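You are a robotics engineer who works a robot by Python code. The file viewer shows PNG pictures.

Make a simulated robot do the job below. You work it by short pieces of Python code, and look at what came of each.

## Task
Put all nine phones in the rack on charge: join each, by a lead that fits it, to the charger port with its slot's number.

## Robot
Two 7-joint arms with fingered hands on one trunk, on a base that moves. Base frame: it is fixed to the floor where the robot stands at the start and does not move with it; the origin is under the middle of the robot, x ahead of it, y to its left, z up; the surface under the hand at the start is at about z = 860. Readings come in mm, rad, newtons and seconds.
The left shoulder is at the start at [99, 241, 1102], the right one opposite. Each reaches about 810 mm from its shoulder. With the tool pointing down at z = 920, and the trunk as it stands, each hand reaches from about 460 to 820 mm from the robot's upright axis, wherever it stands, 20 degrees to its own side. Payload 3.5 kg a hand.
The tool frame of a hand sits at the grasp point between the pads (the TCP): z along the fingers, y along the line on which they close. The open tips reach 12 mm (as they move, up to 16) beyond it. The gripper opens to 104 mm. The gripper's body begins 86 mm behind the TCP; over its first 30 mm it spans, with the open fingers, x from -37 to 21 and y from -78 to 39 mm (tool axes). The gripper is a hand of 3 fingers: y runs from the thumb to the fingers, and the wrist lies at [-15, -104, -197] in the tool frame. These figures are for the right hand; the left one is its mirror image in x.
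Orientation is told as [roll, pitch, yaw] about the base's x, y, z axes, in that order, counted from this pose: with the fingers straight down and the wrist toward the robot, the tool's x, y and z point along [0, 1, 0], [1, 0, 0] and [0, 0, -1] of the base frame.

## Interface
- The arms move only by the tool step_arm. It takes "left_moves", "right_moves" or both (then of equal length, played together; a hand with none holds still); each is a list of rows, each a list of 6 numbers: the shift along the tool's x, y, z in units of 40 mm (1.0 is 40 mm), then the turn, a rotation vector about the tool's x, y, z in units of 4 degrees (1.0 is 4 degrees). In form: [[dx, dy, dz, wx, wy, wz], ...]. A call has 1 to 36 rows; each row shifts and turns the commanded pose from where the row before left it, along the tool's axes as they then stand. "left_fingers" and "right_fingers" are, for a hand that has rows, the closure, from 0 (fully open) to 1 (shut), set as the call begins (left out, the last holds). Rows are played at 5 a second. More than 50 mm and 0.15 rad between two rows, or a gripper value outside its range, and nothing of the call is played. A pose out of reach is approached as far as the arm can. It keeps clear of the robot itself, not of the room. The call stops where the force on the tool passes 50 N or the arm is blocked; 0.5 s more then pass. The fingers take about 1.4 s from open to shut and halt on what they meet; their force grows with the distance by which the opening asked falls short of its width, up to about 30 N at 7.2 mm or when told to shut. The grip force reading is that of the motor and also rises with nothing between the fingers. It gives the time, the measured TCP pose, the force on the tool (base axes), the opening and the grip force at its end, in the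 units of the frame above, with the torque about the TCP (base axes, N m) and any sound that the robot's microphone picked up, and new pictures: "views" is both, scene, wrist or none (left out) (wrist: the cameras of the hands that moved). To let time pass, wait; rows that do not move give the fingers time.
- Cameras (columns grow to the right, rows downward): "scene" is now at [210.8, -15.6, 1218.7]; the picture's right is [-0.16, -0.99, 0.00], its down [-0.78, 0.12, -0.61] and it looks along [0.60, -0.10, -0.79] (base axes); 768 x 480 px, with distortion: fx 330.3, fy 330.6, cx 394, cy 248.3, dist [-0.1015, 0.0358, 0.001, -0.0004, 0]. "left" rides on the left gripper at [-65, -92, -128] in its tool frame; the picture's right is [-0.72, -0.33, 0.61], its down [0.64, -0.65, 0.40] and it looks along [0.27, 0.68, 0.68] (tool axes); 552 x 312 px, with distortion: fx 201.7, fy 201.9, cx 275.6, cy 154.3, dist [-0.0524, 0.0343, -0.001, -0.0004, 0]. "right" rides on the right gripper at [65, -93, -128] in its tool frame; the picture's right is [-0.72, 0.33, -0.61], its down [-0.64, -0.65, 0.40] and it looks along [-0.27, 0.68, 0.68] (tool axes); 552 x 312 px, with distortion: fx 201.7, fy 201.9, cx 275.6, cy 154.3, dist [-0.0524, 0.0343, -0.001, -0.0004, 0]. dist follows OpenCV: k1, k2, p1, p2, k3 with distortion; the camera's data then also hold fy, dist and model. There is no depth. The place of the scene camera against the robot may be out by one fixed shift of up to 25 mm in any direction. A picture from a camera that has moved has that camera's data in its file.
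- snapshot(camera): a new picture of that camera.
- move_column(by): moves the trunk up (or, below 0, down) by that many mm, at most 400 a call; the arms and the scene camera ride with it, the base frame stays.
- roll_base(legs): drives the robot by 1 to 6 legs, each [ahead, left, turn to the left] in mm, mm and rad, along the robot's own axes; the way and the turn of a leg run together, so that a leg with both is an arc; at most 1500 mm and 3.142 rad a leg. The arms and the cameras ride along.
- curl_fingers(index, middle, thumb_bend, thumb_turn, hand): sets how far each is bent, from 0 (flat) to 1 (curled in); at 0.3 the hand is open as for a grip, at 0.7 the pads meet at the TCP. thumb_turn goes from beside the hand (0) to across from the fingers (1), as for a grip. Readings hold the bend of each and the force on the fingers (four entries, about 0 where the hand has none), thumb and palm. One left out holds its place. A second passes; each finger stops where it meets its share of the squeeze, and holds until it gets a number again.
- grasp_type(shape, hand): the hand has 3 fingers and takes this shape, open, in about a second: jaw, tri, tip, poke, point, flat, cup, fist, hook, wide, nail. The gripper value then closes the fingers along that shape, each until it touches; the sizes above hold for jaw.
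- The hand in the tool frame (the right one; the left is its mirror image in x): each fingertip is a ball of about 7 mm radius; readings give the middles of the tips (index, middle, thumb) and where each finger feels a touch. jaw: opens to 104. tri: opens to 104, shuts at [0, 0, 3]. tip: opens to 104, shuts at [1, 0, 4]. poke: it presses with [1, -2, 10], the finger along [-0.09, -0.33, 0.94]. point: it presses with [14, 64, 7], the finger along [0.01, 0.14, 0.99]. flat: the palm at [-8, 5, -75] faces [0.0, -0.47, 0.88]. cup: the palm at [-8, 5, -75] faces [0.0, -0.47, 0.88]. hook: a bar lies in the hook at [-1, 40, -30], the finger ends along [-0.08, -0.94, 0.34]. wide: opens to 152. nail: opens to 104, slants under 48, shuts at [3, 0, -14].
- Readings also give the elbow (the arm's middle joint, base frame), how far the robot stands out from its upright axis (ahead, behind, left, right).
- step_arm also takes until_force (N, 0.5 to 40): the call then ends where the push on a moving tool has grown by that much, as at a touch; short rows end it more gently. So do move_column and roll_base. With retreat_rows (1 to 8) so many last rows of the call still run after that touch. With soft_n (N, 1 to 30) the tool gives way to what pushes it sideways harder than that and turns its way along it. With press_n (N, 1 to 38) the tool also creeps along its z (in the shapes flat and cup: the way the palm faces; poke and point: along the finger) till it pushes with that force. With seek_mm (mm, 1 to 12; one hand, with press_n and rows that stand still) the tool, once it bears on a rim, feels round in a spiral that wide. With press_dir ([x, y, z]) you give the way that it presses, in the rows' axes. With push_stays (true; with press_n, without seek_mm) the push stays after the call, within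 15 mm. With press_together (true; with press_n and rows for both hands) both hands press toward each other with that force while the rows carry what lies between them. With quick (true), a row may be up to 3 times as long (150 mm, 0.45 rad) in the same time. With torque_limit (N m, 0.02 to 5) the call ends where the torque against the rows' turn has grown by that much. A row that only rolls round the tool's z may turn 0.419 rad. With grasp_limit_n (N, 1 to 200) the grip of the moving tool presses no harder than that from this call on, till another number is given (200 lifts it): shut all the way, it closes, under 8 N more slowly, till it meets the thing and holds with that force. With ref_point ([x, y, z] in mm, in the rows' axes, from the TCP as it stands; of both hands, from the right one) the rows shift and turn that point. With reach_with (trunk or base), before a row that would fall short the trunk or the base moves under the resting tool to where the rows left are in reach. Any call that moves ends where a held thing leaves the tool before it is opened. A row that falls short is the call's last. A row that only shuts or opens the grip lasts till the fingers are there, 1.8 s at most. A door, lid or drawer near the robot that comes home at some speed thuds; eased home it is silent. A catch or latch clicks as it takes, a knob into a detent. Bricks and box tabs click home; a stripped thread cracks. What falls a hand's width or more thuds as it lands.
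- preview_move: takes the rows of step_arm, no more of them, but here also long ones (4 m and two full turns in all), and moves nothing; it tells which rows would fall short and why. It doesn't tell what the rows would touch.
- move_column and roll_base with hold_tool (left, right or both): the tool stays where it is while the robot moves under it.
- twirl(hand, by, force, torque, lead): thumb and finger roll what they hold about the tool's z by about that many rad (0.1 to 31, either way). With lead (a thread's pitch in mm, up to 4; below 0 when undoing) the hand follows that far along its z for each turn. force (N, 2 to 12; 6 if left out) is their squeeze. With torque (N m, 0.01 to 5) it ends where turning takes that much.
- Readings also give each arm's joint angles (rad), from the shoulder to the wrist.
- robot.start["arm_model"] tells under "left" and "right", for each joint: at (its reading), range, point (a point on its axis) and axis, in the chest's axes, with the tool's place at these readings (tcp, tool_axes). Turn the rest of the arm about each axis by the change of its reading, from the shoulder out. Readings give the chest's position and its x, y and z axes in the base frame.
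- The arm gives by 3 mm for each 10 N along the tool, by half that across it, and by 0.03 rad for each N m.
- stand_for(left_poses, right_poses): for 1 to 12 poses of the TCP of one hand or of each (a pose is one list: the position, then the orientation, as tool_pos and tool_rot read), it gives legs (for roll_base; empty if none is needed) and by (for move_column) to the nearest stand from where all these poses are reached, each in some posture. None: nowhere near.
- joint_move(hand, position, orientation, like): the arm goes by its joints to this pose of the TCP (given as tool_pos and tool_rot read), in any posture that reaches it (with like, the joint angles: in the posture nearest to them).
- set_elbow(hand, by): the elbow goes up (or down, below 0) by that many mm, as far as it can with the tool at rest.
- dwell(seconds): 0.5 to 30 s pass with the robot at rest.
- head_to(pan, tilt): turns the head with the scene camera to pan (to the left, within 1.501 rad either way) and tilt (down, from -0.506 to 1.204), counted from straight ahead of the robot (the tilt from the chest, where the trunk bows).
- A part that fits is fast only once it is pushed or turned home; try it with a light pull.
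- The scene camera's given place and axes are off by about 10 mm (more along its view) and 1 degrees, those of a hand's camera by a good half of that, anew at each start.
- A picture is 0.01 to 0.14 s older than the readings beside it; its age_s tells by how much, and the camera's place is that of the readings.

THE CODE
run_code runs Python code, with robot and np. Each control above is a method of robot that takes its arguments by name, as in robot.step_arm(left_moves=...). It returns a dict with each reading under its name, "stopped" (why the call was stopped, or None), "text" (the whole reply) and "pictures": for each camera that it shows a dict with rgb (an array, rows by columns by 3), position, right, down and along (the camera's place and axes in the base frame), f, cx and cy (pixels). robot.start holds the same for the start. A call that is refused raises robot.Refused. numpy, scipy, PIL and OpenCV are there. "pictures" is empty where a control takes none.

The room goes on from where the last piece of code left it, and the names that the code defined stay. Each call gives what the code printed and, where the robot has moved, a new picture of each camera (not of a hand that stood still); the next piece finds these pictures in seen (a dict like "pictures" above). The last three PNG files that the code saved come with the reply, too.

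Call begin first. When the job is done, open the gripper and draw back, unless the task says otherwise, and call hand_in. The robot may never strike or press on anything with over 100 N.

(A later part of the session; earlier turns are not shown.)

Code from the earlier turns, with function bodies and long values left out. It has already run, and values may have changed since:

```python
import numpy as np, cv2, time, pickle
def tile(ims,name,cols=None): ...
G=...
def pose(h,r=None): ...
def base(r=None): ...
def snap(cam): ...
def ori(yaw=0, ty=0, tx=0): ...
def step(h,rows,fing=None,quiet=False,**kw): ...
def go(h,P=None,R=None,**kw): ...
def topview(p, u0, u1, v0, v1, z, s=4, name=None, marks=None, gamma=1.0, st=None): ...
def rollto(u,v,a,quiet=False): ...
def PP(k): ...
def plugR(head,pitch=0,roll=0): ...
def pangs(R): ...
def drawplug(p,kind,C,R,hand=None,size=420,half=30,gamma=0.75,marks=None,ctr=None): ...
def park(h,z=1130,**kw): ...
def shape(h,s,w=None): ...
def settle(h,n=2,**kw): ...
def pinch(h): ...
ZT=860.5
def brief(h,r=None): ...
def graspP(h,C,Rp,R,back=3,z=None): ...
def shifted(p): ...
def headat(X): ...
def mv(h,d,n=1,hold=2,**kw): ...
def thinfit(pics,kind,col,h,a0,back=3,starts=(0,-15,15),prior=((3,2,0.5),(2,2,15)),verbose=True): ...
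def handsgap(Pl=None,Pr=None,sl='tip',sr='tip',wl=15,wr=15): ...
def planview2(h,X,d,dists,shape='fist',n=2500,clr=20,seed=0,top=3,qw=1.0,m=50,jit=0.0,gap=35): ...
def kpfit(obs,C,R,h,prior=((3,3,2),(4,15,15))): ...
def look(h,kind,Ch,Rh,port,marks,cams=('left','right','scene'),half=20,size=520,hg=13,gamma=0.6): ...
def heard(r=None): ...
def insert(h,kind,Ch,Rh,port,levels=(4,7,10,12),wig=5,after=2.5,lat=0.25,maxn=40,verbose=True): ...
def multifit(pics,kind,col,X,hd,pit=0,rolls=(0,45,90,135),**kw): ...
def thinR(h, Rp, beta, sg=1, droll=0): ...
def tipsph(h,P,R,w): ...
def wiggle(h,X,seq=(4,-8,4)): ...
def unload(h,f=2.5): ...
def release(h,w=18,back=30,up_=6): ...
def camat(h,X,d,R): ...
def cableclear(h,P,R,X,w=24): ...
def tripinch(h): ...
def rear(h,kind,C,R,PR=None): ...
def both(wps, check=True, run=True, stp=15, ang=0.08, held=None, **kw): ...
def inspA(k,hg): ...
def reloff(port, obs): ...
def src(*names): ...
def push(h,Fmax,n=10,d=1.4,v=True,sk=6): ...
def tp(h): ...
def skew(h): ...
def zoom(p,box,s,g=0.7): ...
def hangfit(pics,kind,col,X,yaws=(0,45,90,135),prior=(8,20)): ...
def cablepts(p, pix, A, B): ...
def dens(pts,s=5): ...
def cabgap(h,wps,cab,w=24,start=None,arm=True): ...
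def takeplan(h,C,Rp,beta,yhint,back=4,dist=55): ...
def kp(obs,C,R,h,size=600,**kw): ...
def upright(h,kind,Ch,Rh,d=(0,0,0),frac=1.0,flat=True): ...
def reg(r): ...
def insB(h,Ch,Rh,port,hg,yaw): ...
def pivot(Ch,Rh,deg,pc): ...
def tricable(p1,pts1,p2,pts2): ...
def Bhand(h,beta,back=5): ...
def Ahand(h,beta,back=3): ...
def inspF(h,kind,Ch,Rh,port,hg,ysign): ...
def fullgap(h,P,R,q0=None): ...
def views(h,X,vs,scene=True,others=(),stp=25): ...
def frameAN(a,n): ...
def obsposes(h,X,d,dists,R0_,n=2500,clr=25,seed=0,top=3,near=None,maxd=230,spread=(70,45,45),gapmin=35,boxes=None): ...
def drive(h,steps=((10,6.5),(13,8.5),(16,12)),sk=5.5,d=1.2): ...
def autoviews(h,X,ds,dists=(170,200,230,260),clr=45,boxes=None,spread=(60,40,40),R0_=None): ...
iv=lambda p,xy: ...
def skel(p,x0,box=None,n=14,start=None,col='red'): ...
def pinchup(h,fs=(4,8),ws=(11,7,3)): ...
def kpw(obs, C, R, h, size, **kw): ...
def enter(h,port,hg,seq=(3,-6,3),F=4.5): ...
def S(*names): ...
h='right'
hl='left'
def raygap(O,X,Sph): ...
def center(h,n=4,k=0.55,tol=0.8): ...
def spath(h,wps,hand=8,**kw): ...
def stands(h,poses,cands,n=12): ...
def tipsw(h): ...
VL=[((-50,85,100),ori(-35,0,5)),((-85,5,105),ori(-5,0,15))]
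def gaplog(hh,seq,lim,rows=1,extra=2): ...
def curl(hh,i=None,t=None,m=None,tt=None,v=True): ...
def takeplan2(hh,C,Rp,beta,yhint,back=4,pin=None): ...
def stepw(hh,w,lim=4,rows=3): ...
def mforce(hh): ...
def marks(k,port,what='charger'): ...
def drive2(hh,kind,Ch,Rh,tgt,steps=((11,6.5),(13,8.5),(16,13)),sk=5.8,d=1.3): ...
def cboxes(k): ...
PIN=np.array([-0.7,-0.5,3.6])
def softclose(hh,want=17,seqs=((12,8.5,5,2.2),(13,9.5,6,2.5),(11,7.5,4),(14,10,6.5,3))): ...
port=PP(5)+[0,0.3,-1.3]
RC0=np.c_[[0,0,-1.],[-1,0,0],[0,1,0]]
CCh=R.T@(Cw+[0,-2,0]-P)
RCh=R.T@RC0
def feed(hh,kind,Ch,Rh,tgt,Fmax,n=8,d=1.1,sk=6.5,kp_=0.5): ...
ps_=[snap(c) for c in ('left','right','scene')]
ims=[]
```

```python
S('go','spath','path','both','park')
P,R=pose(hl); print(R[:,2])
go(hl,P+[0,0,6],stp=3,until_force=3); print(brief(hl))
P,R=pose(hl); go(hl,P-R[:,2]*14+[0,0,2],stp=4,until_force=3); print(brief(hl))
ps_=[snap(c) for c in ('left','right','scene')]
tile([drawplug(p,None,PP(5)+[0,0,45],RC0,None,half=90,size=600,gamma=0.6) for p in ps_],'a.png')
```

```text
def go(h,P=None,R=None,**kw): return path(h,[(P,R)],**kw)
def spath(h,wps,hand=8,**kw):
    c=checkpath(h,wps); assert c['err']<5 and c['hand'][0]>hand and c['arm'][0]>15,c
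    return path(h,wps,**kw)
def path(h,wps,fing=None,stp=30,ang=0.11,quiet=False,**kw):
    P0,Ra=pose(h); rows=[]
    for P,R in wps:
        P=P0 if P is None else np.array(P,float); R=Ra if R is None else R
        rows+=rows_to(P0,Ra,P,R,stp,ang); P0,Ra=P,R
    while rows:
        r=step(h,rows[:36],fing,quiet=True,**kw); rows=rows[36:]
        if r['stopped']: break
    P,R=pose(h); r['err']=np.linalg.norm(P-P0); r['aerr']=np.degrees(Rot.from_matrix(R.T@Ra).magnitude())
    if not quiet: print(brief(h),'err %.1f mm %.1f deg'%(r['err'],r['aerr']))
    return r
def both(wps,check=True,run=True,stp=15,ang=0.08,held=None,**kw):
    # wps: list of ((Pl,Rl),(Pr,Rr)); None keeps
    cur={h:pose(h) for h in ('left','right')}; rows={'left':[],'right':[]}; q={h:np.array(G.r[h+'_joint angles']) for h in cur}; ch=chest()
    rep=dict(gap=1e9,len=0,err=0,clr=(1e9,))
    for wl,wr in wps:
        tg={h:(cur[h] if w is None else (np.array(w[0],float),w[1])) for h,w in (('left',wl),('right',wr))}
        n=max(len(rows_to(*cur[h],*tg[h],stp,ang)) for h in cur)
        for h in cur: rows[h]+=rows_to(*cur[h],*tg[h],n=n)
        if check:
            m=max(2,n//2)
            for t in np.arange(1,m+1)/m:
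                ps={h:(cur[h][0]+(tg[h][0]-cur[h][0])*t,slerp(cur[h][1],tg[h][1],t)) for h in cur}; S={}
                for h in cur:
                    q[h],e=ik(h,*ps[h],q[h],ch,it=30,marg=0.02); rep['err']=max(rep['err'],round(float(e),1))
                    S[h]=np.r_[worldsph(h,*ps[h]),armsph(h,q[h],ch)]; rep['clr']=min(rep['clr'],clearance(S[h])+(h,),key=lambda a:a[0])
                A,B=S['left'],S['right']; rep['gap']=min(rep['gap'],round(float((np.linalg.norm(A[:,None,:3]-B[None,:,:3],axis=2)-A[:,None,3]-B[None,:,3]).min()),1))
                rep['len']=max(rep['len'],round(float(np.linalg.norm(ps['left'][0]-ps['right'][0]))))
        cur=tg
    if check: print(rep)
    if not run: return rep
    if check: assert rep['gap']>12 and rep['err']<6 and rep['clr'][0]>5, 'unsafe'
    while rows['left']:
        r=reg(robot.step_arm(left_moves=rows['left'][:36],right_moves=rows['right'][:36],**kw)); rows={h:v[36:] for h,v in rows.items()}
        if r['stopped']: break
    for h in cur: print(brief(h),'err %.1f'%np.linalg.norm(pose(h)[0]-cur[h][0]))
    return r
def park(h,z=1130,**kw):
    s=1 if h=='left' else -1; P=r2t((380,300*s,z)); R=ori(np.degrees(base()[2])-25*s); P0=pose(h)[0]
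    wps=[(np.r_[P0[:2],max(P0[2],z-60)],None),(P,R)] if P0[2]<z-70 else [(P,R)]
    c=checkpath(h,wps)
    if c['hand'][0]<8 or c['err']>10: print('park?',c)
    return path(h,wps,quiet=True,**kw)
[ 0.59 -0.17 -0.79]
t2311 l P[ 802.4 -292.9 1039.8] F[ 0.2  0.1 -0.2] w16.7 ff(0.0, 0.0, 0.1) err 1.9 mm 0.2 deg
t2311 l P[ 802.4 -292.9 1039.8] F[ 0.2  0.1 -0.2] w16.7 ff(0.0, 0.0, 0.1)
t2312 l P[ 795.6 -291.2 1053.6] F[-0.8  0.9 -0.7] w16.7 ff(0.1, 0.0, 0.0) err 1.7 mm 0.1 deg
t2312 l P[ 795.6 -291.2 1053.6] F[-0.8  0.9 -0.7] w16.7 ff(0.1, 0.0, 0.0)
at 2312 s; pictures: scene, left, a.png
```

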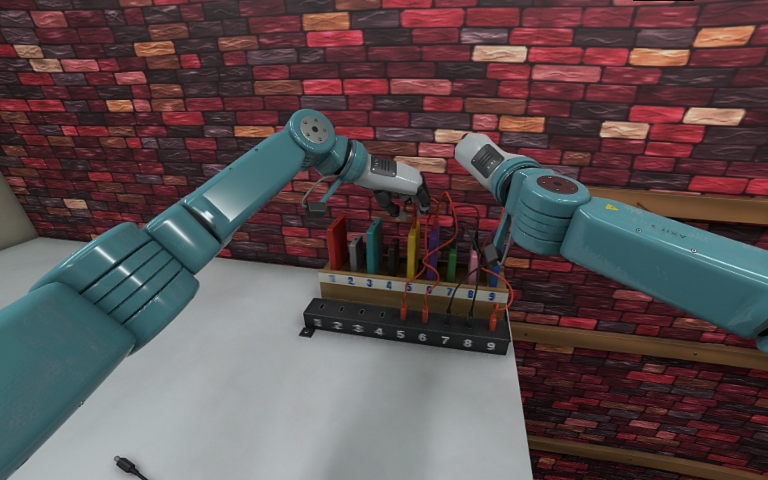

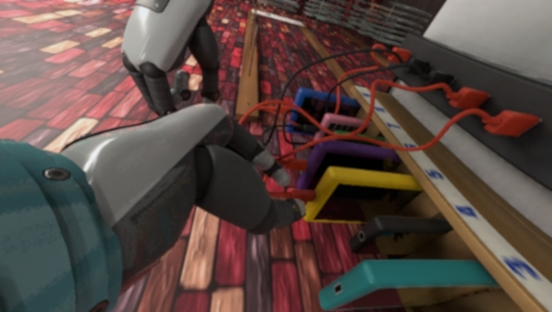

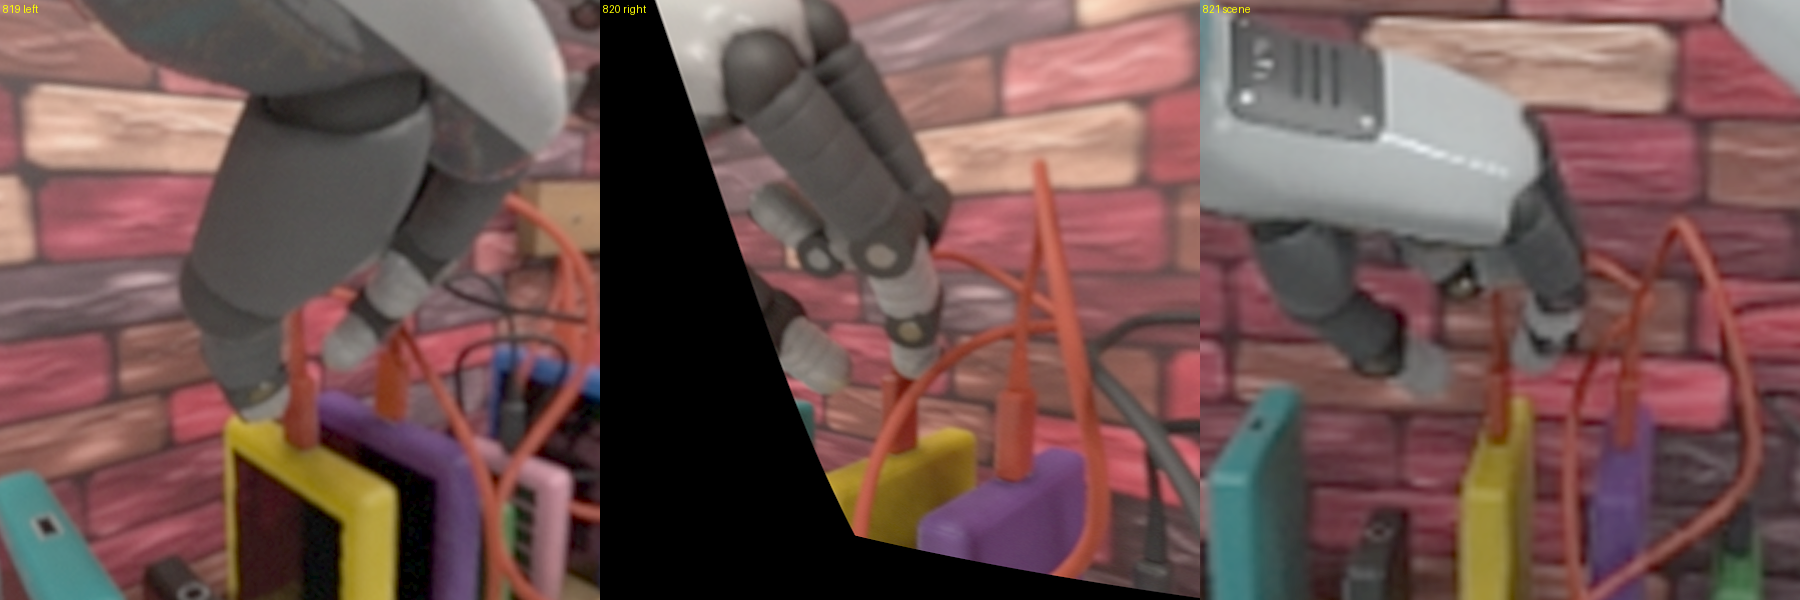

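```python
P,R=pose(hl); go(hl,P+[-20,5,18],stp=5,until_force=3)
ps_=[snap(c) for c in ('left','right','scene')]
im1=[drawplug(p,None,PP(5)+[0,0,45],RC0,None,half=90,size=500,gamma=0.6) for p in ps_]
tile(im1,'a.png')
```

```text
t2313 l P[ 775.3 -286.1 1072.1] F[-1.2 -0.9 -0.1] w16.7 ff(0.0, 0.0, 0.0) err 0.6 mm 0.1 deg
at 2313 s; pictures: scene, left, a.png
```

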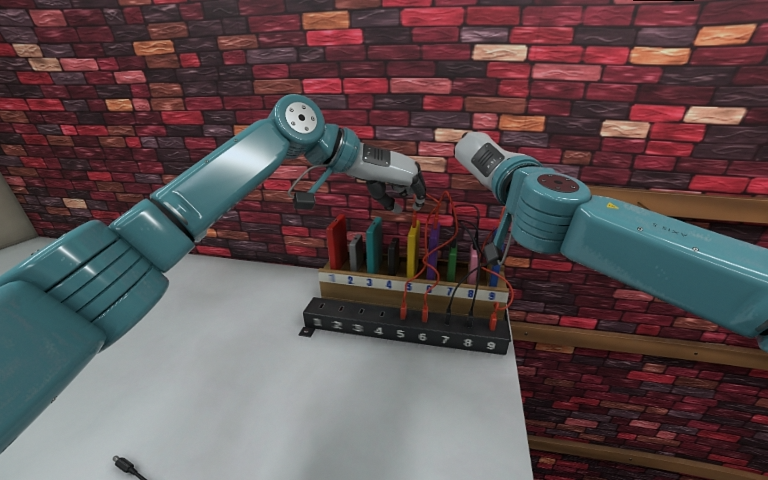

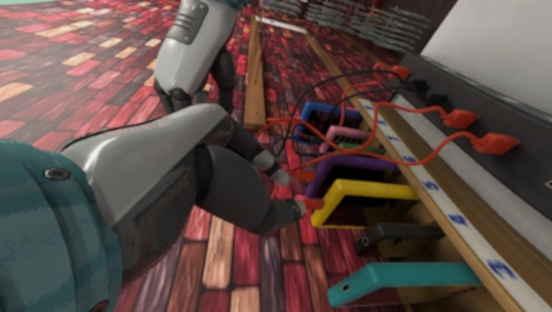

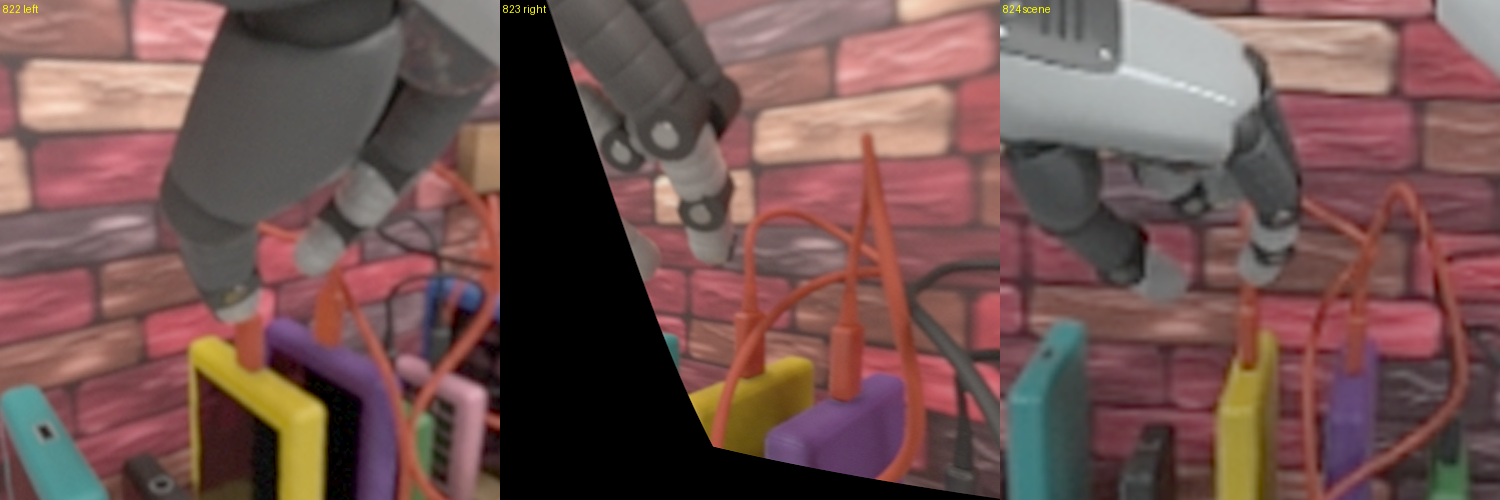

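```python
go(hl,np.array([700,-262,1125.]),stp=15,until_force=4)
spath(h,[((720,-430,1175),None),((600,-450,1130),ori(20,-20,0))])
spath(hl,[((600,-200,1130),ori(-30,10,0))])
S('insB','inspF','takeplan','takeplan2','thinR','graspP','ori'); print(PIN)
```

```text
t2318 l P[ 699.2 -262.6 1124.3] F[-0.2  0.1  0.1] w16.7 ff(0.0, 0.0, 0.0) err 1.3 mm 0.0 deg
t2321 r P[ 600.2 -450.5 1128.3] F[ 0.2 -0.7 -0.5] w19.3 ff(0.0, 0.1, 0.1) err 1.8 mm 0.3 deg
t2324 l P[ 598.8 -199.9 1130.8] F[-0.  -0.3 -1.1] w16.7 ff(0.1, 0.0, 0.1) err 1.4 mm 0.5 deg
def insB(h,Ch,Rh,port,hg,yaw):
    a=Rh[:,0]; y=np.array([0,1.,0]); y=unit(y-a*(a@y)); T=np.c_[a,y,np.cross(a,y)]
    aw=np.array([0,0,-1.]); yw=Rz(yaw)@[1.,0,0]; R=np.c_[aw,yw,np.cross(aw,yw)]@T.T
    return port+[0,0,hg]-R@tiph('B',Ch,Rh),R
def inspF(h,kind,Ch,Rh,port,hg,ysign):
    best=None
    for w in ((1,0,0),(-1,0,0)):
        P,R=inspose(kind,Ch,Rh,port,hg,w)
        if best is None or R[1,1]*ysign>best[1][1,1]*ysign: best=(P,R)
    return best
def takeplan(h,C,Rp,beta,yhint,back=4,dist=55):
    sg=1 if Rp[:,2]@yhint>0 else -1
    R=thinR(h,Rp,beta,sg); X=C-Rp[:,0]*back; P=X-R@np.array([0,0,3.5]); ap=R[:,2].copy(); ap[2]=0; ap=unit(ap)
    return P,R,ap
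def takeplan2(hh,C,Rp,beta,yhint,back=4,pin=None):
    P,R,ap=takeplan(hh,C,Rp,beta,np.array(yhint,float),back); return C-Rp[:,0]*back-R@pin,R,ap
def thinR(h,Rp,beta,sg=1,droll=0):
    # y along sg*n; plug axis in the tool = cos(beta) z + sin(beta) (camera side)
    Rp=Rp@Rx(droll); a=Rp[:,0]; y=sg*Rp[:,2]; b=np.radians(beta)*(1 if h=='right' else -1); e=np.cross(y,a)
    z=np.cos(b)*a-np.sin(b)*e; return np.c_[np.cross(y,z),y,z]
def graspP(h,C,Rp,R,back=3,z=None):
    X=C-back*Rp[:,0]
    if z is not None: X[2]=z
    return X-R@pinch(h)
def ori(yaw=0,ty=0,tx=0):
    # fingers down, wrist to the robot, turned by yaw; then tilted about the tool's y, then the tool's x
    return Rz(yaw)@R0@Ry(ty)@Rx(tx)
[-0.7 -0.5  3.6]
at 2324 s; pictures: scene, right, left
```

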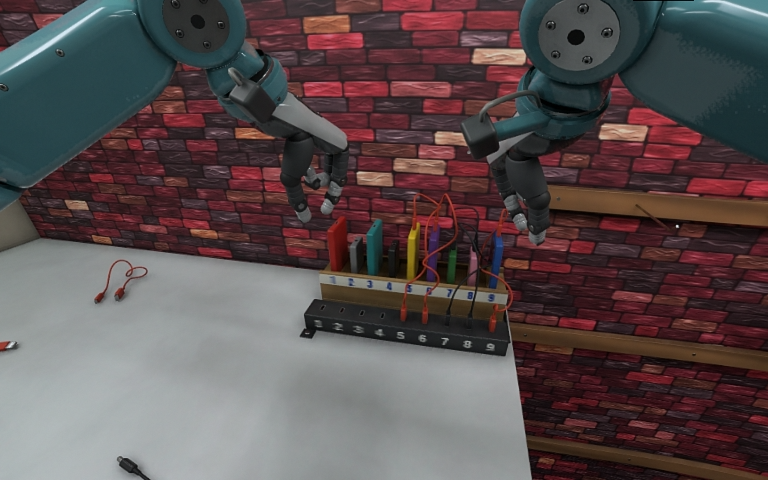

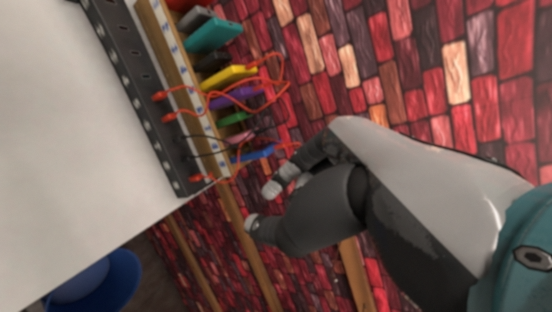

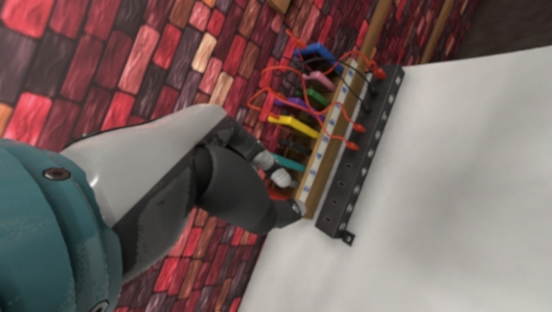

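```python
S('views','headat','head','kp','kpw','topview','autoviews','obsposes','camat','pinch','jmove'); print(VL)
park(h); park(hl); print(brief(h),brief(hl),base())
```

```text
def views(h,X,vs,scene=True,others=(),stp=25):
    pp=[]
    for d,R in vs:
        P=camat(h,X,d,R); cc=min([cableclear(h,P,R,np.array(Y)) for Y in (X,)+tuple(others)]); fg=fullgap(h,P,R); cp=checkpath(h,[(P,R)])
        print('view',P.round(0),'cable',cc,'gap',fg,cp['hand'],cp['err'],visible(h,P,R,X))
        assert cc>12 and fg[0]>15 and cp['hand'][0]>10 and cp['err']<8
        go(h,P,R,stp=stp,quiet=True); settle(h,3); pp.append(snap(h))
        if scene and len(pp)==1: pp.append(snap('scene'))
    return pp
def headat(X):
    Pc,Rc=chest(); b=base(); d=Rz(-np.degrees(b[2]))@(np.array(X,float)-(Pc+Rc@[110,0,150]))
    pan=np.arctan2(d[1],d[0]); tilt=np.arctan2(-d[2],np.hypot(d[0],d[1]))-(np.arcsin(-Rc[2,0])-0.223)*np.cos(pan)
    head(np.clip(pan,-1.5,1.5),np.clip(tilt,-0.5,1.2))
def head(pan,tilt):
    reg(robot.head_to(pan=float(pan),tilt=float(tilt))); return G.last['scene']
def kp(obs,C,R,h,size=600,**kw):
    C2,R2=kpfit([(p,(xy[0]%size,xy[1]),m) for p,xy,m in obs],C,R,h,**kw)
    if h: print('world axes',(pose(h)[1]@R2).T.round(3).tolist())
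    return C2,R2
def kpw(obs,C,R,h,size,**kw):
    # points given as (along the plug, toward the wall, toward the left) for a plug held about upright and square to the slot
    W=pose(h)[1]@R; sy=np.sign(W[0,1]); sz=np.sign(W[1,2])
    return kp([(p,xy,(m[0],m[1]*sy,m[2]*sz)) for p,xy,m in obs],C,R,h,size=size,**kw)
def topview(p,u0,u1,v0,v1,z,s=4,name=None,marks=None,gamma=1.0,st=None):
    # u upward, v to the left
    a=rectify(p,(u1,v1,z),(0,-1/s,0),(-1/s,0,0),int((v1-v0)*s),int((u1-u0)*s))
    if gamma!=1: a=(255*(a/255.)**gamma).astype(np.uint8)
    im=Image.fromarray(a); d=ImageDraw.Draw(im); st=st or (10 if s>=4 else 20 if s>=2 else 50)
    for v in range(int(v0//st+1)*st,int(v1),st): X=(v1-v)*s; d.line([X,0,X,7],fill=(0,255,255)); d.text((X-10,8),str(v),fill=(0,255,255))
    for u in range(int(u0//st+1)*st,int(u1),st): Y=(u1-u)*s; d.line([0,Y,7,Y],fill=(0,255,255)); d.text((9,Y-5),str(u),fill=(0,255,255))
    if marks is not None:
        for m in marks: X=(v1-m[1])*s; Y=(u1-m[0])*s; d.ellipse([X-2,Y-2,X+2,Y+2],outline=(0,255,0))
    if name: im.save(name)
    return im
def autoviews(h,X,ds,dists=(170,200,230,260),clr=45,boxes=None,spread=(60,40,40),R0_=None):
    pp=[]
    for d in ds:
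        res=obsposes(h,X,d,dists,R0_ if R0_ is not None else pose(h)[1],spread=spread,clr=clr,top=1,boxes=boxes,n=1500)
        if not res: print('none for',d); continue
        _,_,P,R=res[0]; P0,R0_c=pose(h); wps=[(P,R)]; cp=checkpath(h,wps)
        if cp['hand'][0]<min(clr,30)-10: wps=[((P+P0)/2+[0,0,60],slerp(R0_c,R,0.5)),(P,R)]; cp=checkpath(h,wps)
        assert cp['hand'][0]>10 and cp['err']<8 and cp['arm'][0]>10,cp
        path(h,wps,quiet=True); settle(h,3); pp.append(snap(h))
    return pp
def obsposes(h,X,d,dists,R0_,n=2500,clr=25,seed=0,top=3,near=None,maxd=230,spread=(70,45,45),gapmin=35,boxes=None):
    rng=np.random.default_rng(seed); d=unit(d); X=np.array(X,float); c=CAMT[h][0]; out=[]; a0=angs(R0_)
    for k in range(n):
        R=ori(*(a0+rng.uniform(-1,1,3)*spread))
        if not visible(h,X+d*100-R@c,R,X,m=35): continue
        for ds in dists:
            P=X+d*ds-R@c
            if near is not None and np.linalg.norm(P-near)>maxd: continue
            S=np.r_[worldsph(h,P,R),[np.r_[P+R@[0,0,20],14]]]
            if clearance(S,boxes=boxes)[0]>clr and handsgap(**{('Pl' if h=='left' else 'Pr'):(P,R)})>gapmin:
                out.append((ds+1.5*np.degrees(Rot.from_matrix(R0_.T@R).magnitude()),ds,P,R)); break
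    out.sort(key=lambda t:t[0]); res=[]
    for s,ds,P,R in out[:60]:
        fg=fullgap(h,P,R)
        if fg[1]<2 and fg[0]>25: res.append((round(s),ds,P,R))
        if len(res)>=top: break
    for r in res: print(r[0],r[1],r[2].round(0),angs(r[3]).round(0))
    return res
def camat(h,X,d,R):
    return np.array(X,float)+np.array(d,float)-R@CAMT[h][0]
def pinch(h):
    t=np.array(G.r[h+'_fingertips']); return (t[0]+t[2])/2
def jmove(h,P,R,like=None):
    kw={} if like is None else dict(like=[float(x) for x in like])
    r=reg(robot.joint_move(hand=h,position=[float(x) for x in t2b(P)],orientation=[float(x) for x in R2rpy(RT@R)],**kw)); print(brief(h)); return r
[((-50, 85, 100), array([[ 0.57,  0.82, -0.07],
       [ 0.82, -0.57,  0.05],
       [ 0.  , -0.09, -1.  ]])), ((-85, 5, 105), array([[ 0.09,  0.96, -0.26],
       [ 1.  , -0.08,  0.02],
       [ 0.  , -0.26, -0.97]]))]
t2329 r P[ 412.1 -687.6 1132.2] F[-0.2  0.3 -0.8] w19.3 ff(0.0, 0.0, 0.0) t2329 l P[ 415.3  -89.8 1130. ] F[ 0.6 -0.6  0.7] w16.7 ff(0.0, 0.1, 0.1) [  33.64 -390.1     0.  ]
at 2329 s; pictures: scene, right, left
```

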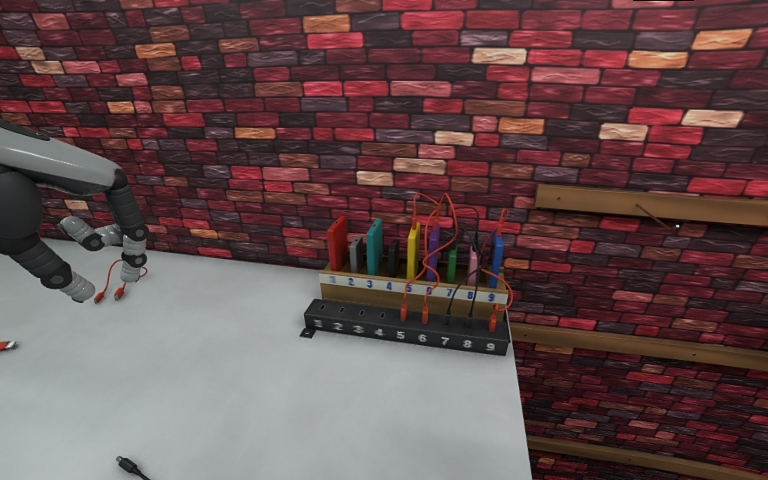

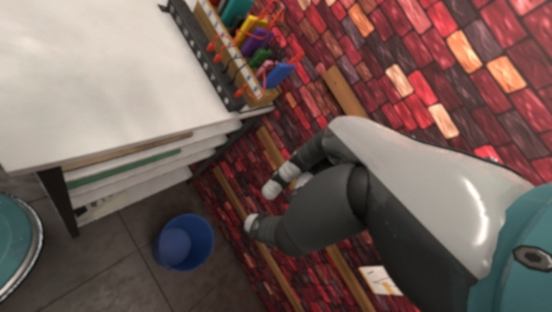

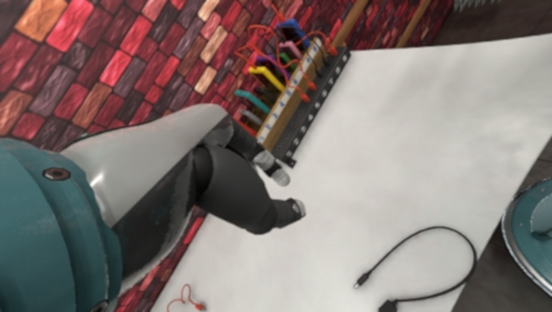

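```python
rollto(-190,-390,0); rollto(-190,150,0); print(base())
p=headat((400,100,860)); p=snap('scene')
topview(p,280,560,-220,120,864,s=3,name='a.png',gamma=0.7)
```

```text
base [-190.04 -396.95    0.  ] None
base [-190.93  157.49    0.01] None
[-190.93  157.49    0.01]
at 2336 s; pictures: scene, right, left, a.png
```

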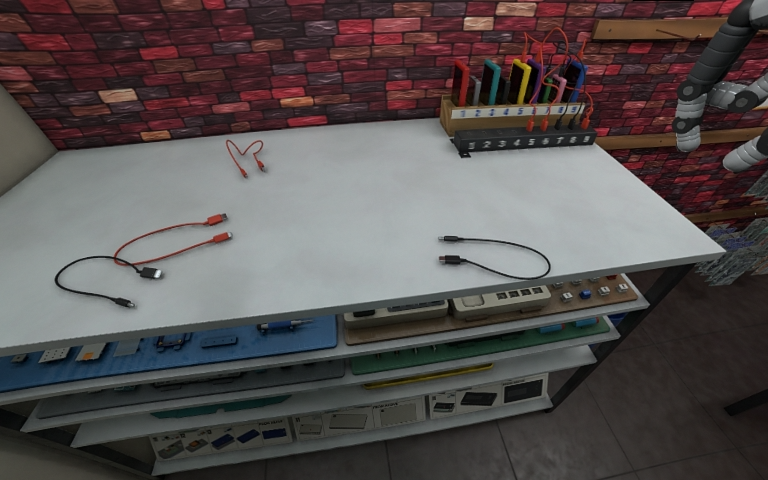

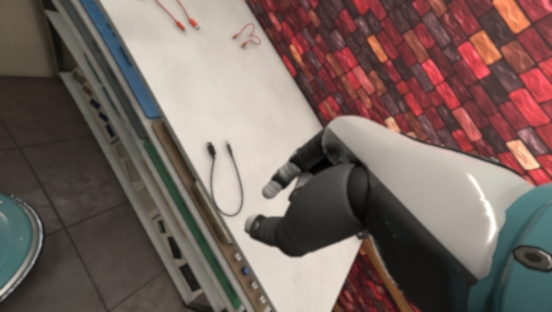

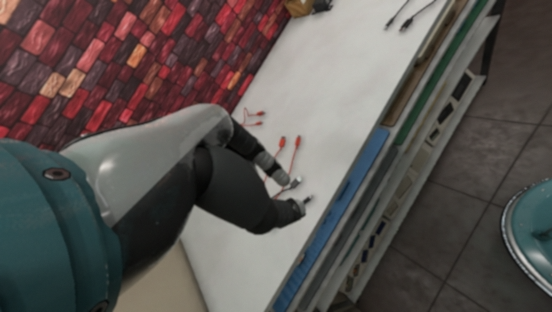

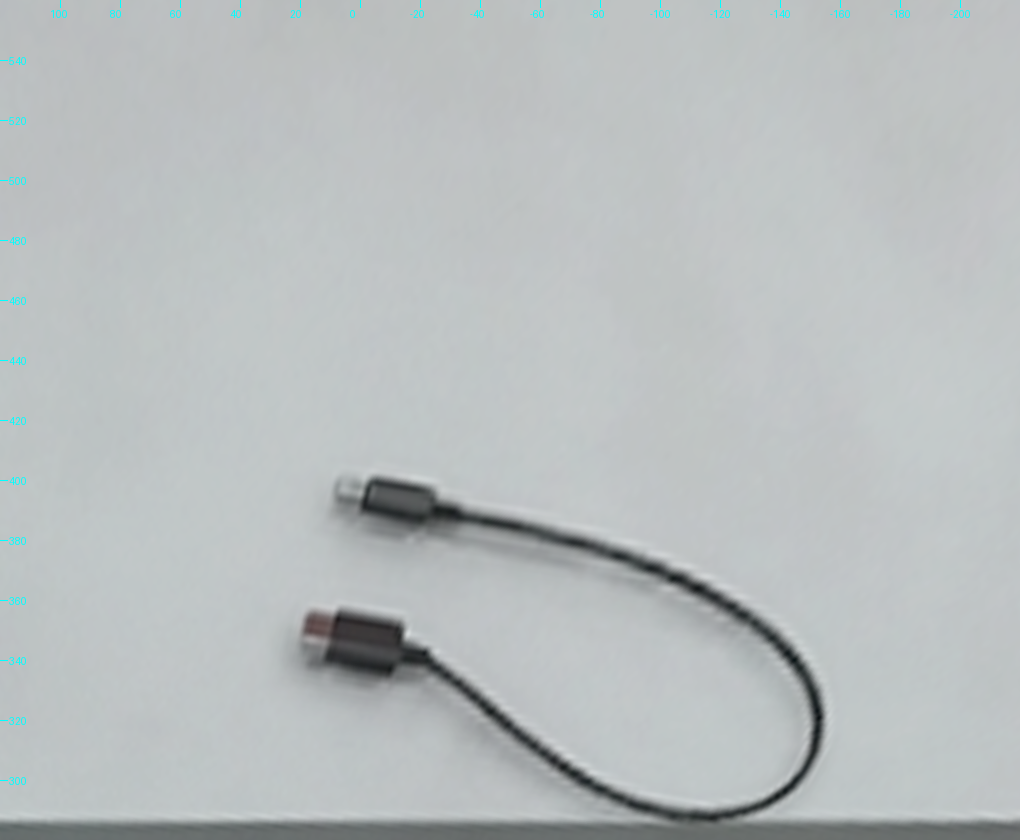

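```python
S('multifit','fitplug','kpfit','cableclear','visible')
X=np.array([346,-3,866.])
shape(h,'tip',22)
pp=autoviews(h,X,[(-0.6,-0.5,0.7),(-0.8,0.3,0.6),(0.1,-0.4,0.9)],dists=(140,170,200),clr=25,R0_=ori(20,0,0))
tile([drawplug(p,'A',X+[0,0,-2],plugR(84),None,half=35,size=520,gamma=0.6) for p in pp],'a.png')
```

```text
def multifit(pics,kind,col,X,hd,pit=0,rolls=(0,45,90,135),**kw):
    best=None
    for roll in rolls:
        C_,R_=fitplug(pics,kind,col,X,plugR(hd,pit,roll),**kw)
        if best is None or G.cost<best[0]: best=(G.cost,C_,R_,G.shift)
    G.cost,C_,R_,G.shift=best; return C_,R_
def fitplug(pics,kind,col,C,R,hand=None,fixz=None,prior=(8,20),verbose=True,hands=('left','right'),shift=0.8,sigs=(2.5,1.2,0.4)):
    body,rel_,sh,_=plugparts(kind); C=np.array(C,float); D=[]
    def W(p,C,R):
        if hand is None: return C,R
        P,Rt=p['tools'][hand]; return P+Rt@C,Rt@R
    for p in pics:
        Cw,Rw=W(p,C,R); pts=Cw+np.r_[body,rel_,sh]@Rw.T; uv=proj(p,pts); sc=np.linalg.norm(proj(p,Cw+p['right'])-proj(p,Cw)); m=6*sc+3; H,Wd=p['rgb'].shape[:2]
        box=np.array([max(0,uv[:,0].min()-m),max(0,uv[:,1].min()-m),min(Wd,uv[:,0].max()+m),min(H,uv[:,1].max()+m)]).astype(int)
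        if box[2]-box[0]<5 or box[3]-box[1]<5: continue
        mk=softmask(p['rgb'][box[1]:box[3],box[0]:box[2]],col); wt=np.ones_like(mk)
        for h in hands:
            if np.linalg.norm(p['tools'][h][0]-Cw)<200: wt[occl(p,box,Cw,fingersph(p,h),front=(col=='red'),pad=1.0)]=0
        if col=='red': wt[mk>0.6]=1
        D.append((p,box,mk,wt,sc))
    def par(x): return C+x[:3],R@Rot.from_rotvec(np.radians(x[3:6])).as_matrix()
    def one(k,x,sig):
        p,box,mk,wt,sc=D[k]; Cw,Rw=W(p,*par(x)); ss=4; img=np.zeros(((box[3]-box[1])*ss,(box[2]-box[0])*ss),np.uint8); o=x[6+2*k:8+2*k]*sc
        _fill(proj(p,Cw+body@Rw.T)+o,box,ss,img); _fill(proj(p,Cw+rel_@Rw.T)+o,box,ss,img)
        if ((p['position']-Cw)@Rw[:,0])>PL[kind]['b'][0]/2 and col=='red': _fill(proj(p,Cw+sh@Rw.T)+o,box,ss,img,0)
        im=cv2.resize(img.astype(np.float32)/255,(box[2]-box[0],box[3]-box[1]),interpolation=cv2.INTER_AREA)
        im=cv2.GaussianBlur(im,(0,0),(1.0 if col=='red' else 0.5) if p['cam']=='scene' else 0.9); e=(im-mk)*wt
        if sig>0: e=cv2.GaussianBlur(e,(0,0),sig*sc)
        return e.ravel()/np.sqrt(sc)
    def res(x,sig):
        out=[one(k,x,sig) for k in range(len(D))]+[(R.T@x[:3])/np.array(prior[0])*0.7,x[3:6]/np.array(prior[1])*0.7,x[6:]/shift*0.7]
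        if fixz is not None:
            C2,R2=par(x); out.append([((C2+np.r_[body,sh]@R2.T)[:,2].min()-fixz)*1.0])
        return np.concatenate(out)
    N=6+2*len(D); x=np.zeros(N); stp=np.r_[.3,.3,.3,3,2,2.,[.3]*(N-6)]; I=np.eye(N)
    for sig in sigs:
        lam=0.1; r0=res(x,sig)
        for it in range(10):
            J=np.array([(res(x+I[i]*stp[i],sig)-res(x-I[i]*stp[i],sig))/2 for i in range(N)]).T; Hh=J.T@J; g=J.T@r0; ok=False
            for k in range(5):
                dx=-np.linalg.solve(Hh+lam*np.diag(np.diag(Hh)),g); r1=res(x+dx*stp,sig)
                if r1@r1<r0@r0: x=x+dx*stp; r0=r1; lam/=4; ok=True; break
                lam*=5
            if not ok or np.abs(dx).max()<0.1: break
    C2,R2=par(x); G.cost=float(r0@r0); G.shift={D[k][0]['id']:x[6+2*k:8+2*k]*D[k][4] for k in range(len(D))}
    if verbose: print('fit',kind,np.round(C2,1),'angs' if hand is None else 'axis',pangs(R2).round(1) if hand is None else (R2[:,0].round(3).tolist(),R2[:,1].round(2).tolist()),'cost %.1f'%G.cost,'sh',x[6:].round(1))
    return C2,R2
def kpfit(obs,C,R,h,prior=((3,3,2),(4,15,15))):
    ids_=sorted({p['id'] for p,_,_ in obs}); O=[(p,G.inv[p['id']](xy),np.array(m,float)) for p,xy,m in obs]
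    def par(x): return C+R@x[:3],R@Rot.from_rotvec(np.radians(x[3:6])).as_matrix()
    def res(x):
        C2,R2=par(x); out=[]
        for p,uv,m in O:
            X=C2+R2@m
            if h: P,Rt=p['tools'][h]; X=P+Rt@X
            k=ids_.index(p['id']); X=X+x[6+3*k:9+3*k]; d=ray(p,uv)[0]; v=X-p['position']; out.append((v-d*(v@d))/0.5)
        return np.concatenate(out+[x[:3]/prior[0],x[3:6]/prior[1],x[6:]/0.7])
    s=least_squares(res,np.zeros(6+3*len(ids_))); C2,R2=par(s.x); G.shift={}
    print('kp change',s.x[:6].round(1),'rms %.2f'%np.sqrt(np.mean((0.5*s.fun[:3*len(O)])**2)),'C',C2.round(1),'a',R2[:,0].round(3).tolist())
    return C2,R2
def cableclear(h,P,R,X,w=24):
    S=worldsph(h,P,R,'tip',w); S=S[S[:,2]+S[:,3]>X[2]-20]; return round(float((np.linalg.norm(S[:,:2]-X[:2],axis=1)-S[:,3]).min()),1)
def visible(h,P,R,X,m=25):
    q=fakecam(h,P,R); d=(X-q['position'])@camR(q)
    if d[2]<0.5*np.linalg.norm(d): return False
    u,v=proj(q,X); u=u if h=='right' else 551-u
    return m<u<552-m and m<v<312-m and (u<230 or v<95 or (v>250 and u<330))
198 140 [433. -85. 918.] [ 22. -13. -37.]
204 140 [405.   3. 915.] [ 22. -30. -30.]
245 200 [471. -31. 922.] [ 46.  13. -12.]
at 2345 s; pictures: scene, right, a.png
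```

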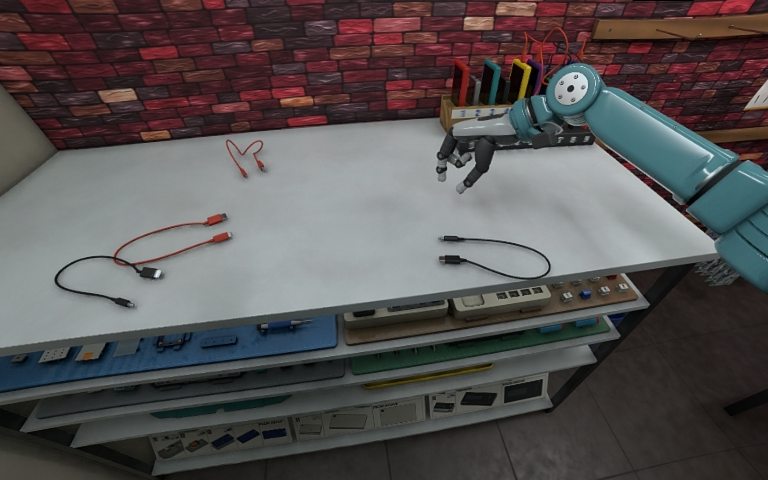

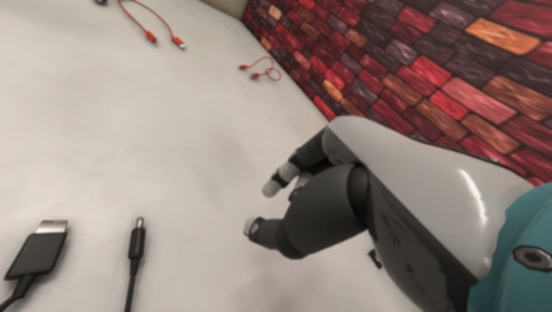

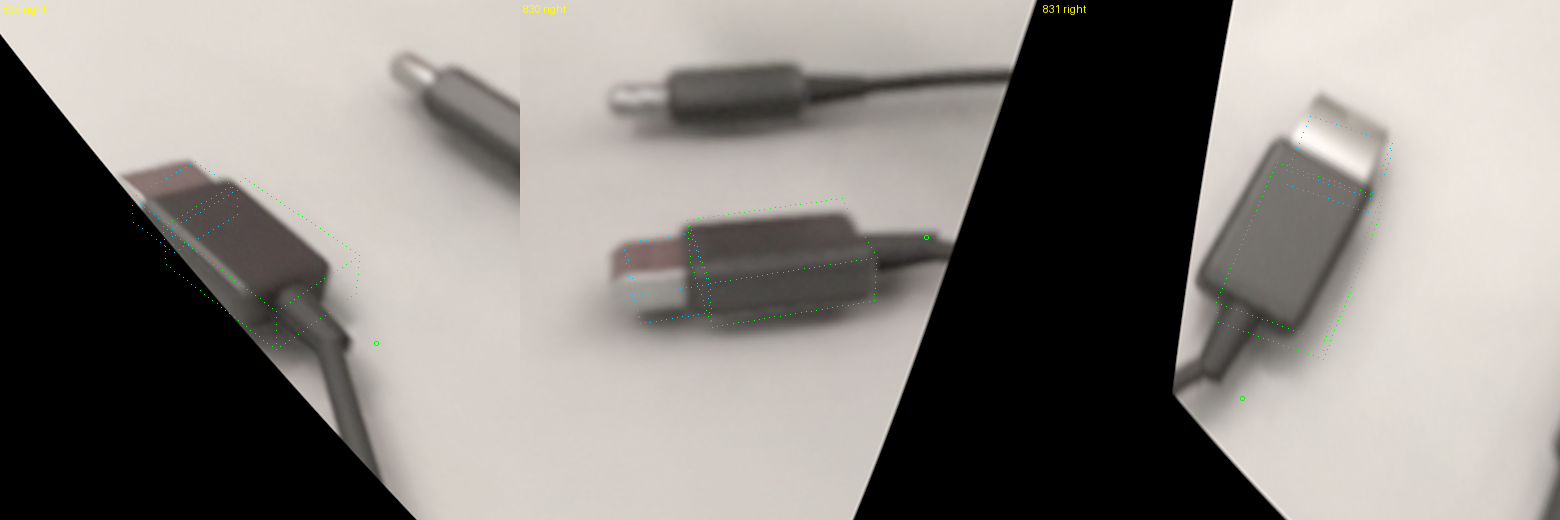

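```python
CA,RA=multifit(pp,'A','black',X+[-1,0,-1],78,rolls=(-25,0,25),fixz=ZT)
print(CA,RA.T.round(2))
CB,RB=multifit(pp,'B','black',np.array([394,-13,865.]),80,rolls=(0,45),fixz=ZT)
tile([drawplug(shifted(p),'A',CA,RA,None,half=30,size=480,gamma=0.6) for p in pp]+[drawplug(shifted(p),'B',CB,RB,None,half=30,size=480,gamma=0.6) for p in pp],'a.png',3)
```

```text
fit A [339.5  -2.9 866.3] angs [79.3 -5.2  2.2] cost 771.4 sh [ 2.4 -0.2  0.3 -3.4  7.  -1.6]
fit A [339.3  -2.7 866.3] angs [79.3 -5.1  3.2] cost 747.1 sh [ 2.7 -0.   0.4 -3.3  7.3 -1.5]
fit A [339.7  -3.1 866.4] angs [78.9 -5.4  2.9] cost 751.0 sh [ 2.2 -0.2  0.1 -3.4  6.6 -1.5]
[339.32  -2.71 866.32] [[ 0.18  0.98  0.09]
 [-0.98  0.18  0.06]
 [ 0.04 -0.1   0.99]]
fit B [387.  -13.9 866.5] angs [ 79.4  -1.8 -12.9] cost 285.0 sh [ 0.6  0.8 -0.2 -1.9  3.5 -1.2]
fit B [387.1 -14.1 866.2] angs [79.2 -1.4 77.6] cost 286.2 sh [ 0.7  0.5  0.  -2.1  3.4 -1.4]
at 2345 s; pictures: a.png
```

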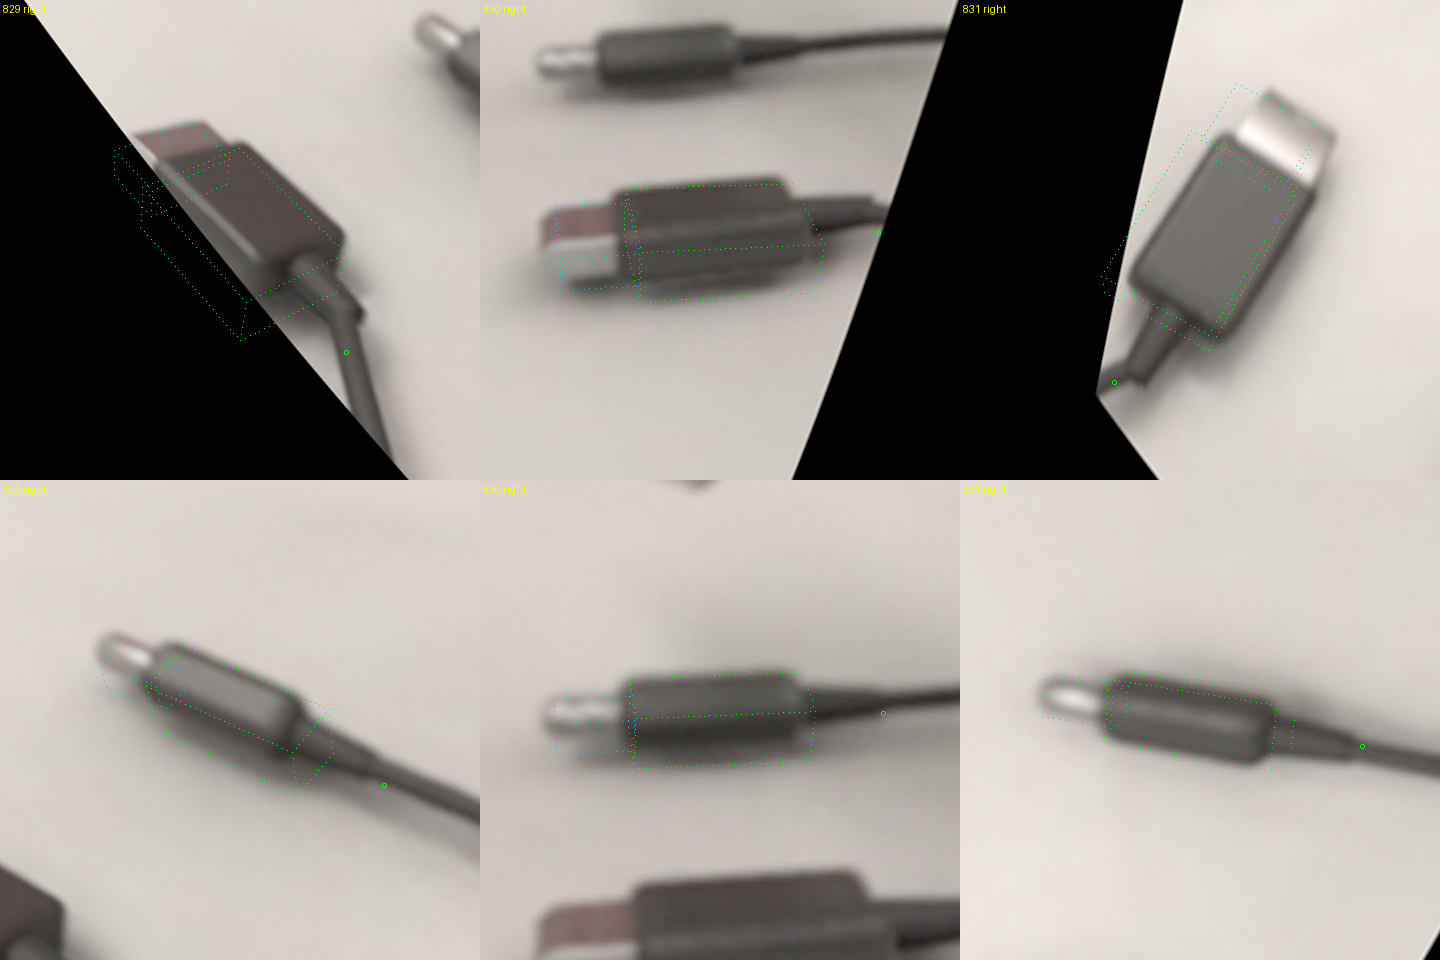

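```python
_=[drawplug(shifted(p),'A',CA,RA,None,half=30,size=480) for p in pp] if False else None
# the tiles above were drawn with the A fit's centre, from shifted pictures of the B fit
sh_=[shifted(p) for p in pp]; _=[drawplug(p,'A',CA,RA,None,half=30,size=480) for p in sh_]
a,b,c=pp
obs=[(a,(203,121),(20,-6,2.25)),(a,(241,142),(11,-7.3,3.3)),(a,(345,235),(-11,-7.3,3.3)),(a,(262,265),(-11,7.3,3.3)),
(b,(618,190),(11,-7.3,3.3)),(b,(783,177),(-11,-7.3,3.3)),(b,(803,214),(-11,7.3,3.3)),(b,(612,230),(11,7.3,3.3)),(b,(541,244),(20,6,2.25)),(b,(555,209),(20,-6,2.25)),
(c,(1228,132),(11,7.3,3.3)),(c,(1312,188),(11,-7.3,3.3)),(c,(1129,277),(-11,7.3,3.3)),(c,(1218,342),(-11,-7.3,3.3)),(c,(1272,91),(20,6,2.25)),(c,(1337,137),(20,-6,2.25))]
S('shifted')
CA2,RA2=kp(obs,CA,RA,None,size=480,prior=((6,6,6),(30,15,15))); print(pangs(RA2))
tile([drawplug(p,'A',CA2,RA2,None,half=30,size=480,gamma=0.6) for p in pp],'a.png',3)
```

```text
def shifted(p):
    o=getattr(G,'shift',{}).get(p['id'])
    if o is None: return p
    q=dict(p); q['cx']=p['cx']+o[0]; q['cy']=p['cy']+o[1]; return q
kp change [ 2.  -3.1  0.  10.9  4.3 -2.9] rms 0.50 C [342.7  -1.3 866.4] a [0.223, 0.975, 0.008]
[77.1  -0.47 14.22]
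at 2345 s; pictures: a.png
```

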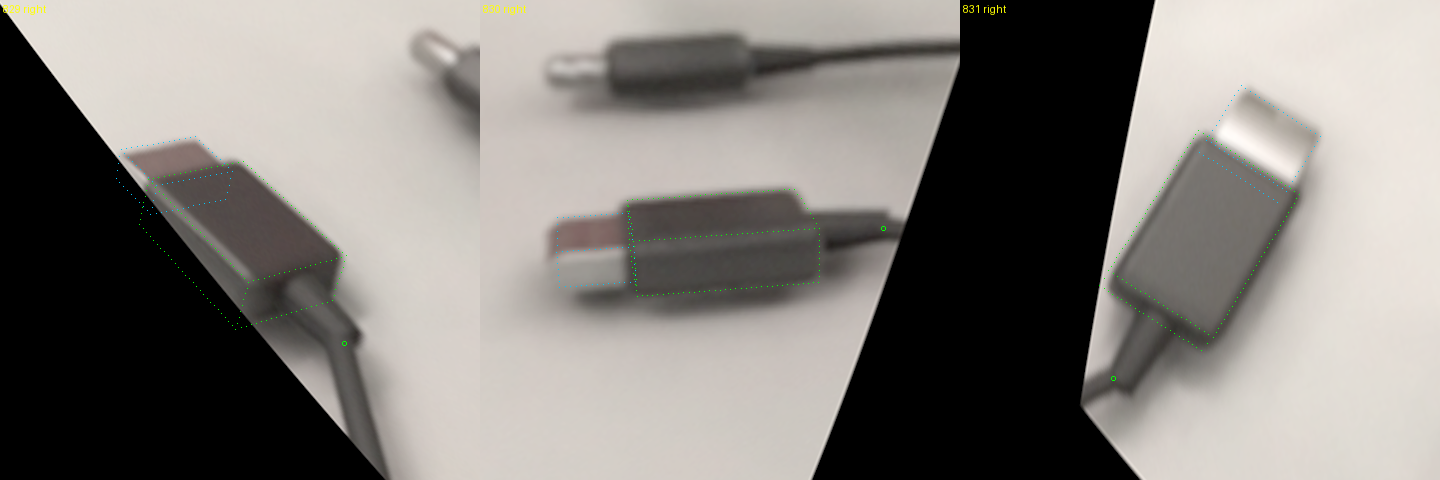

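```python
CA,RA=CA2,RA2
R=ori(-13,0,0); spath(h,[((345,-1,935),R)])
shape(h,'nail',25); tp(h); print(G.r[h+'_fingertips'],G.r[h+'_grip_width'],pinch(h))
P=graspP(h,CA,RA,R,back=0,z=ZT+7+14); print(P)
go(h,P,R,stp=10,until_force=3); settle(h,3)
ps_=[snap('right'),snap('scene')]
t=np.array(G.r[h+'_fingertips']); Pn,Rn=pose(h); tw=Pn+t@Rn.T; print(tw)
tile([drawplug(p,'A',CA,RA,None,half=35,size=600,gamma=0.6,marks=[tw[0],tw[2]]) for p in ps_],'a.png')
```

```text
t2347 r P[346.4  -1.2 934.6] F[0.7 0.2 0. ] w19.5 ff(0.0, 0.0, 0.0) err 1.4 mm 0.3 deg
right nail [0.71, 0.93, 0.5, 1.0] [[1.7, 18.4, -13.6], [-9.6, -2.4, -47.8], [1.5, -21.1, -14.8]] 25.1 [0.0, 0.1] None
[[1.7, 18.4, -13.6], [-9.6, -2.4, -47.8], [1.5, -21.1, -14.8]] 25.1 [  1.6   -1.35 -14.2 ]
[343.67  -3.14 867.3 ]
t2354 r P[343.9  -3.  866.7] F[-1.3 -0.3  0.1] w25.0 ff(0.1, 0.0, 0.0) err 0.6 mm 0.1 deg
[[363.48  -5.96 879.98]
 [339.29 -11.79 914.6 ]
 [324.34   3.65 881.82]]
at 2354 s; pictures: scene, right, a.png
```

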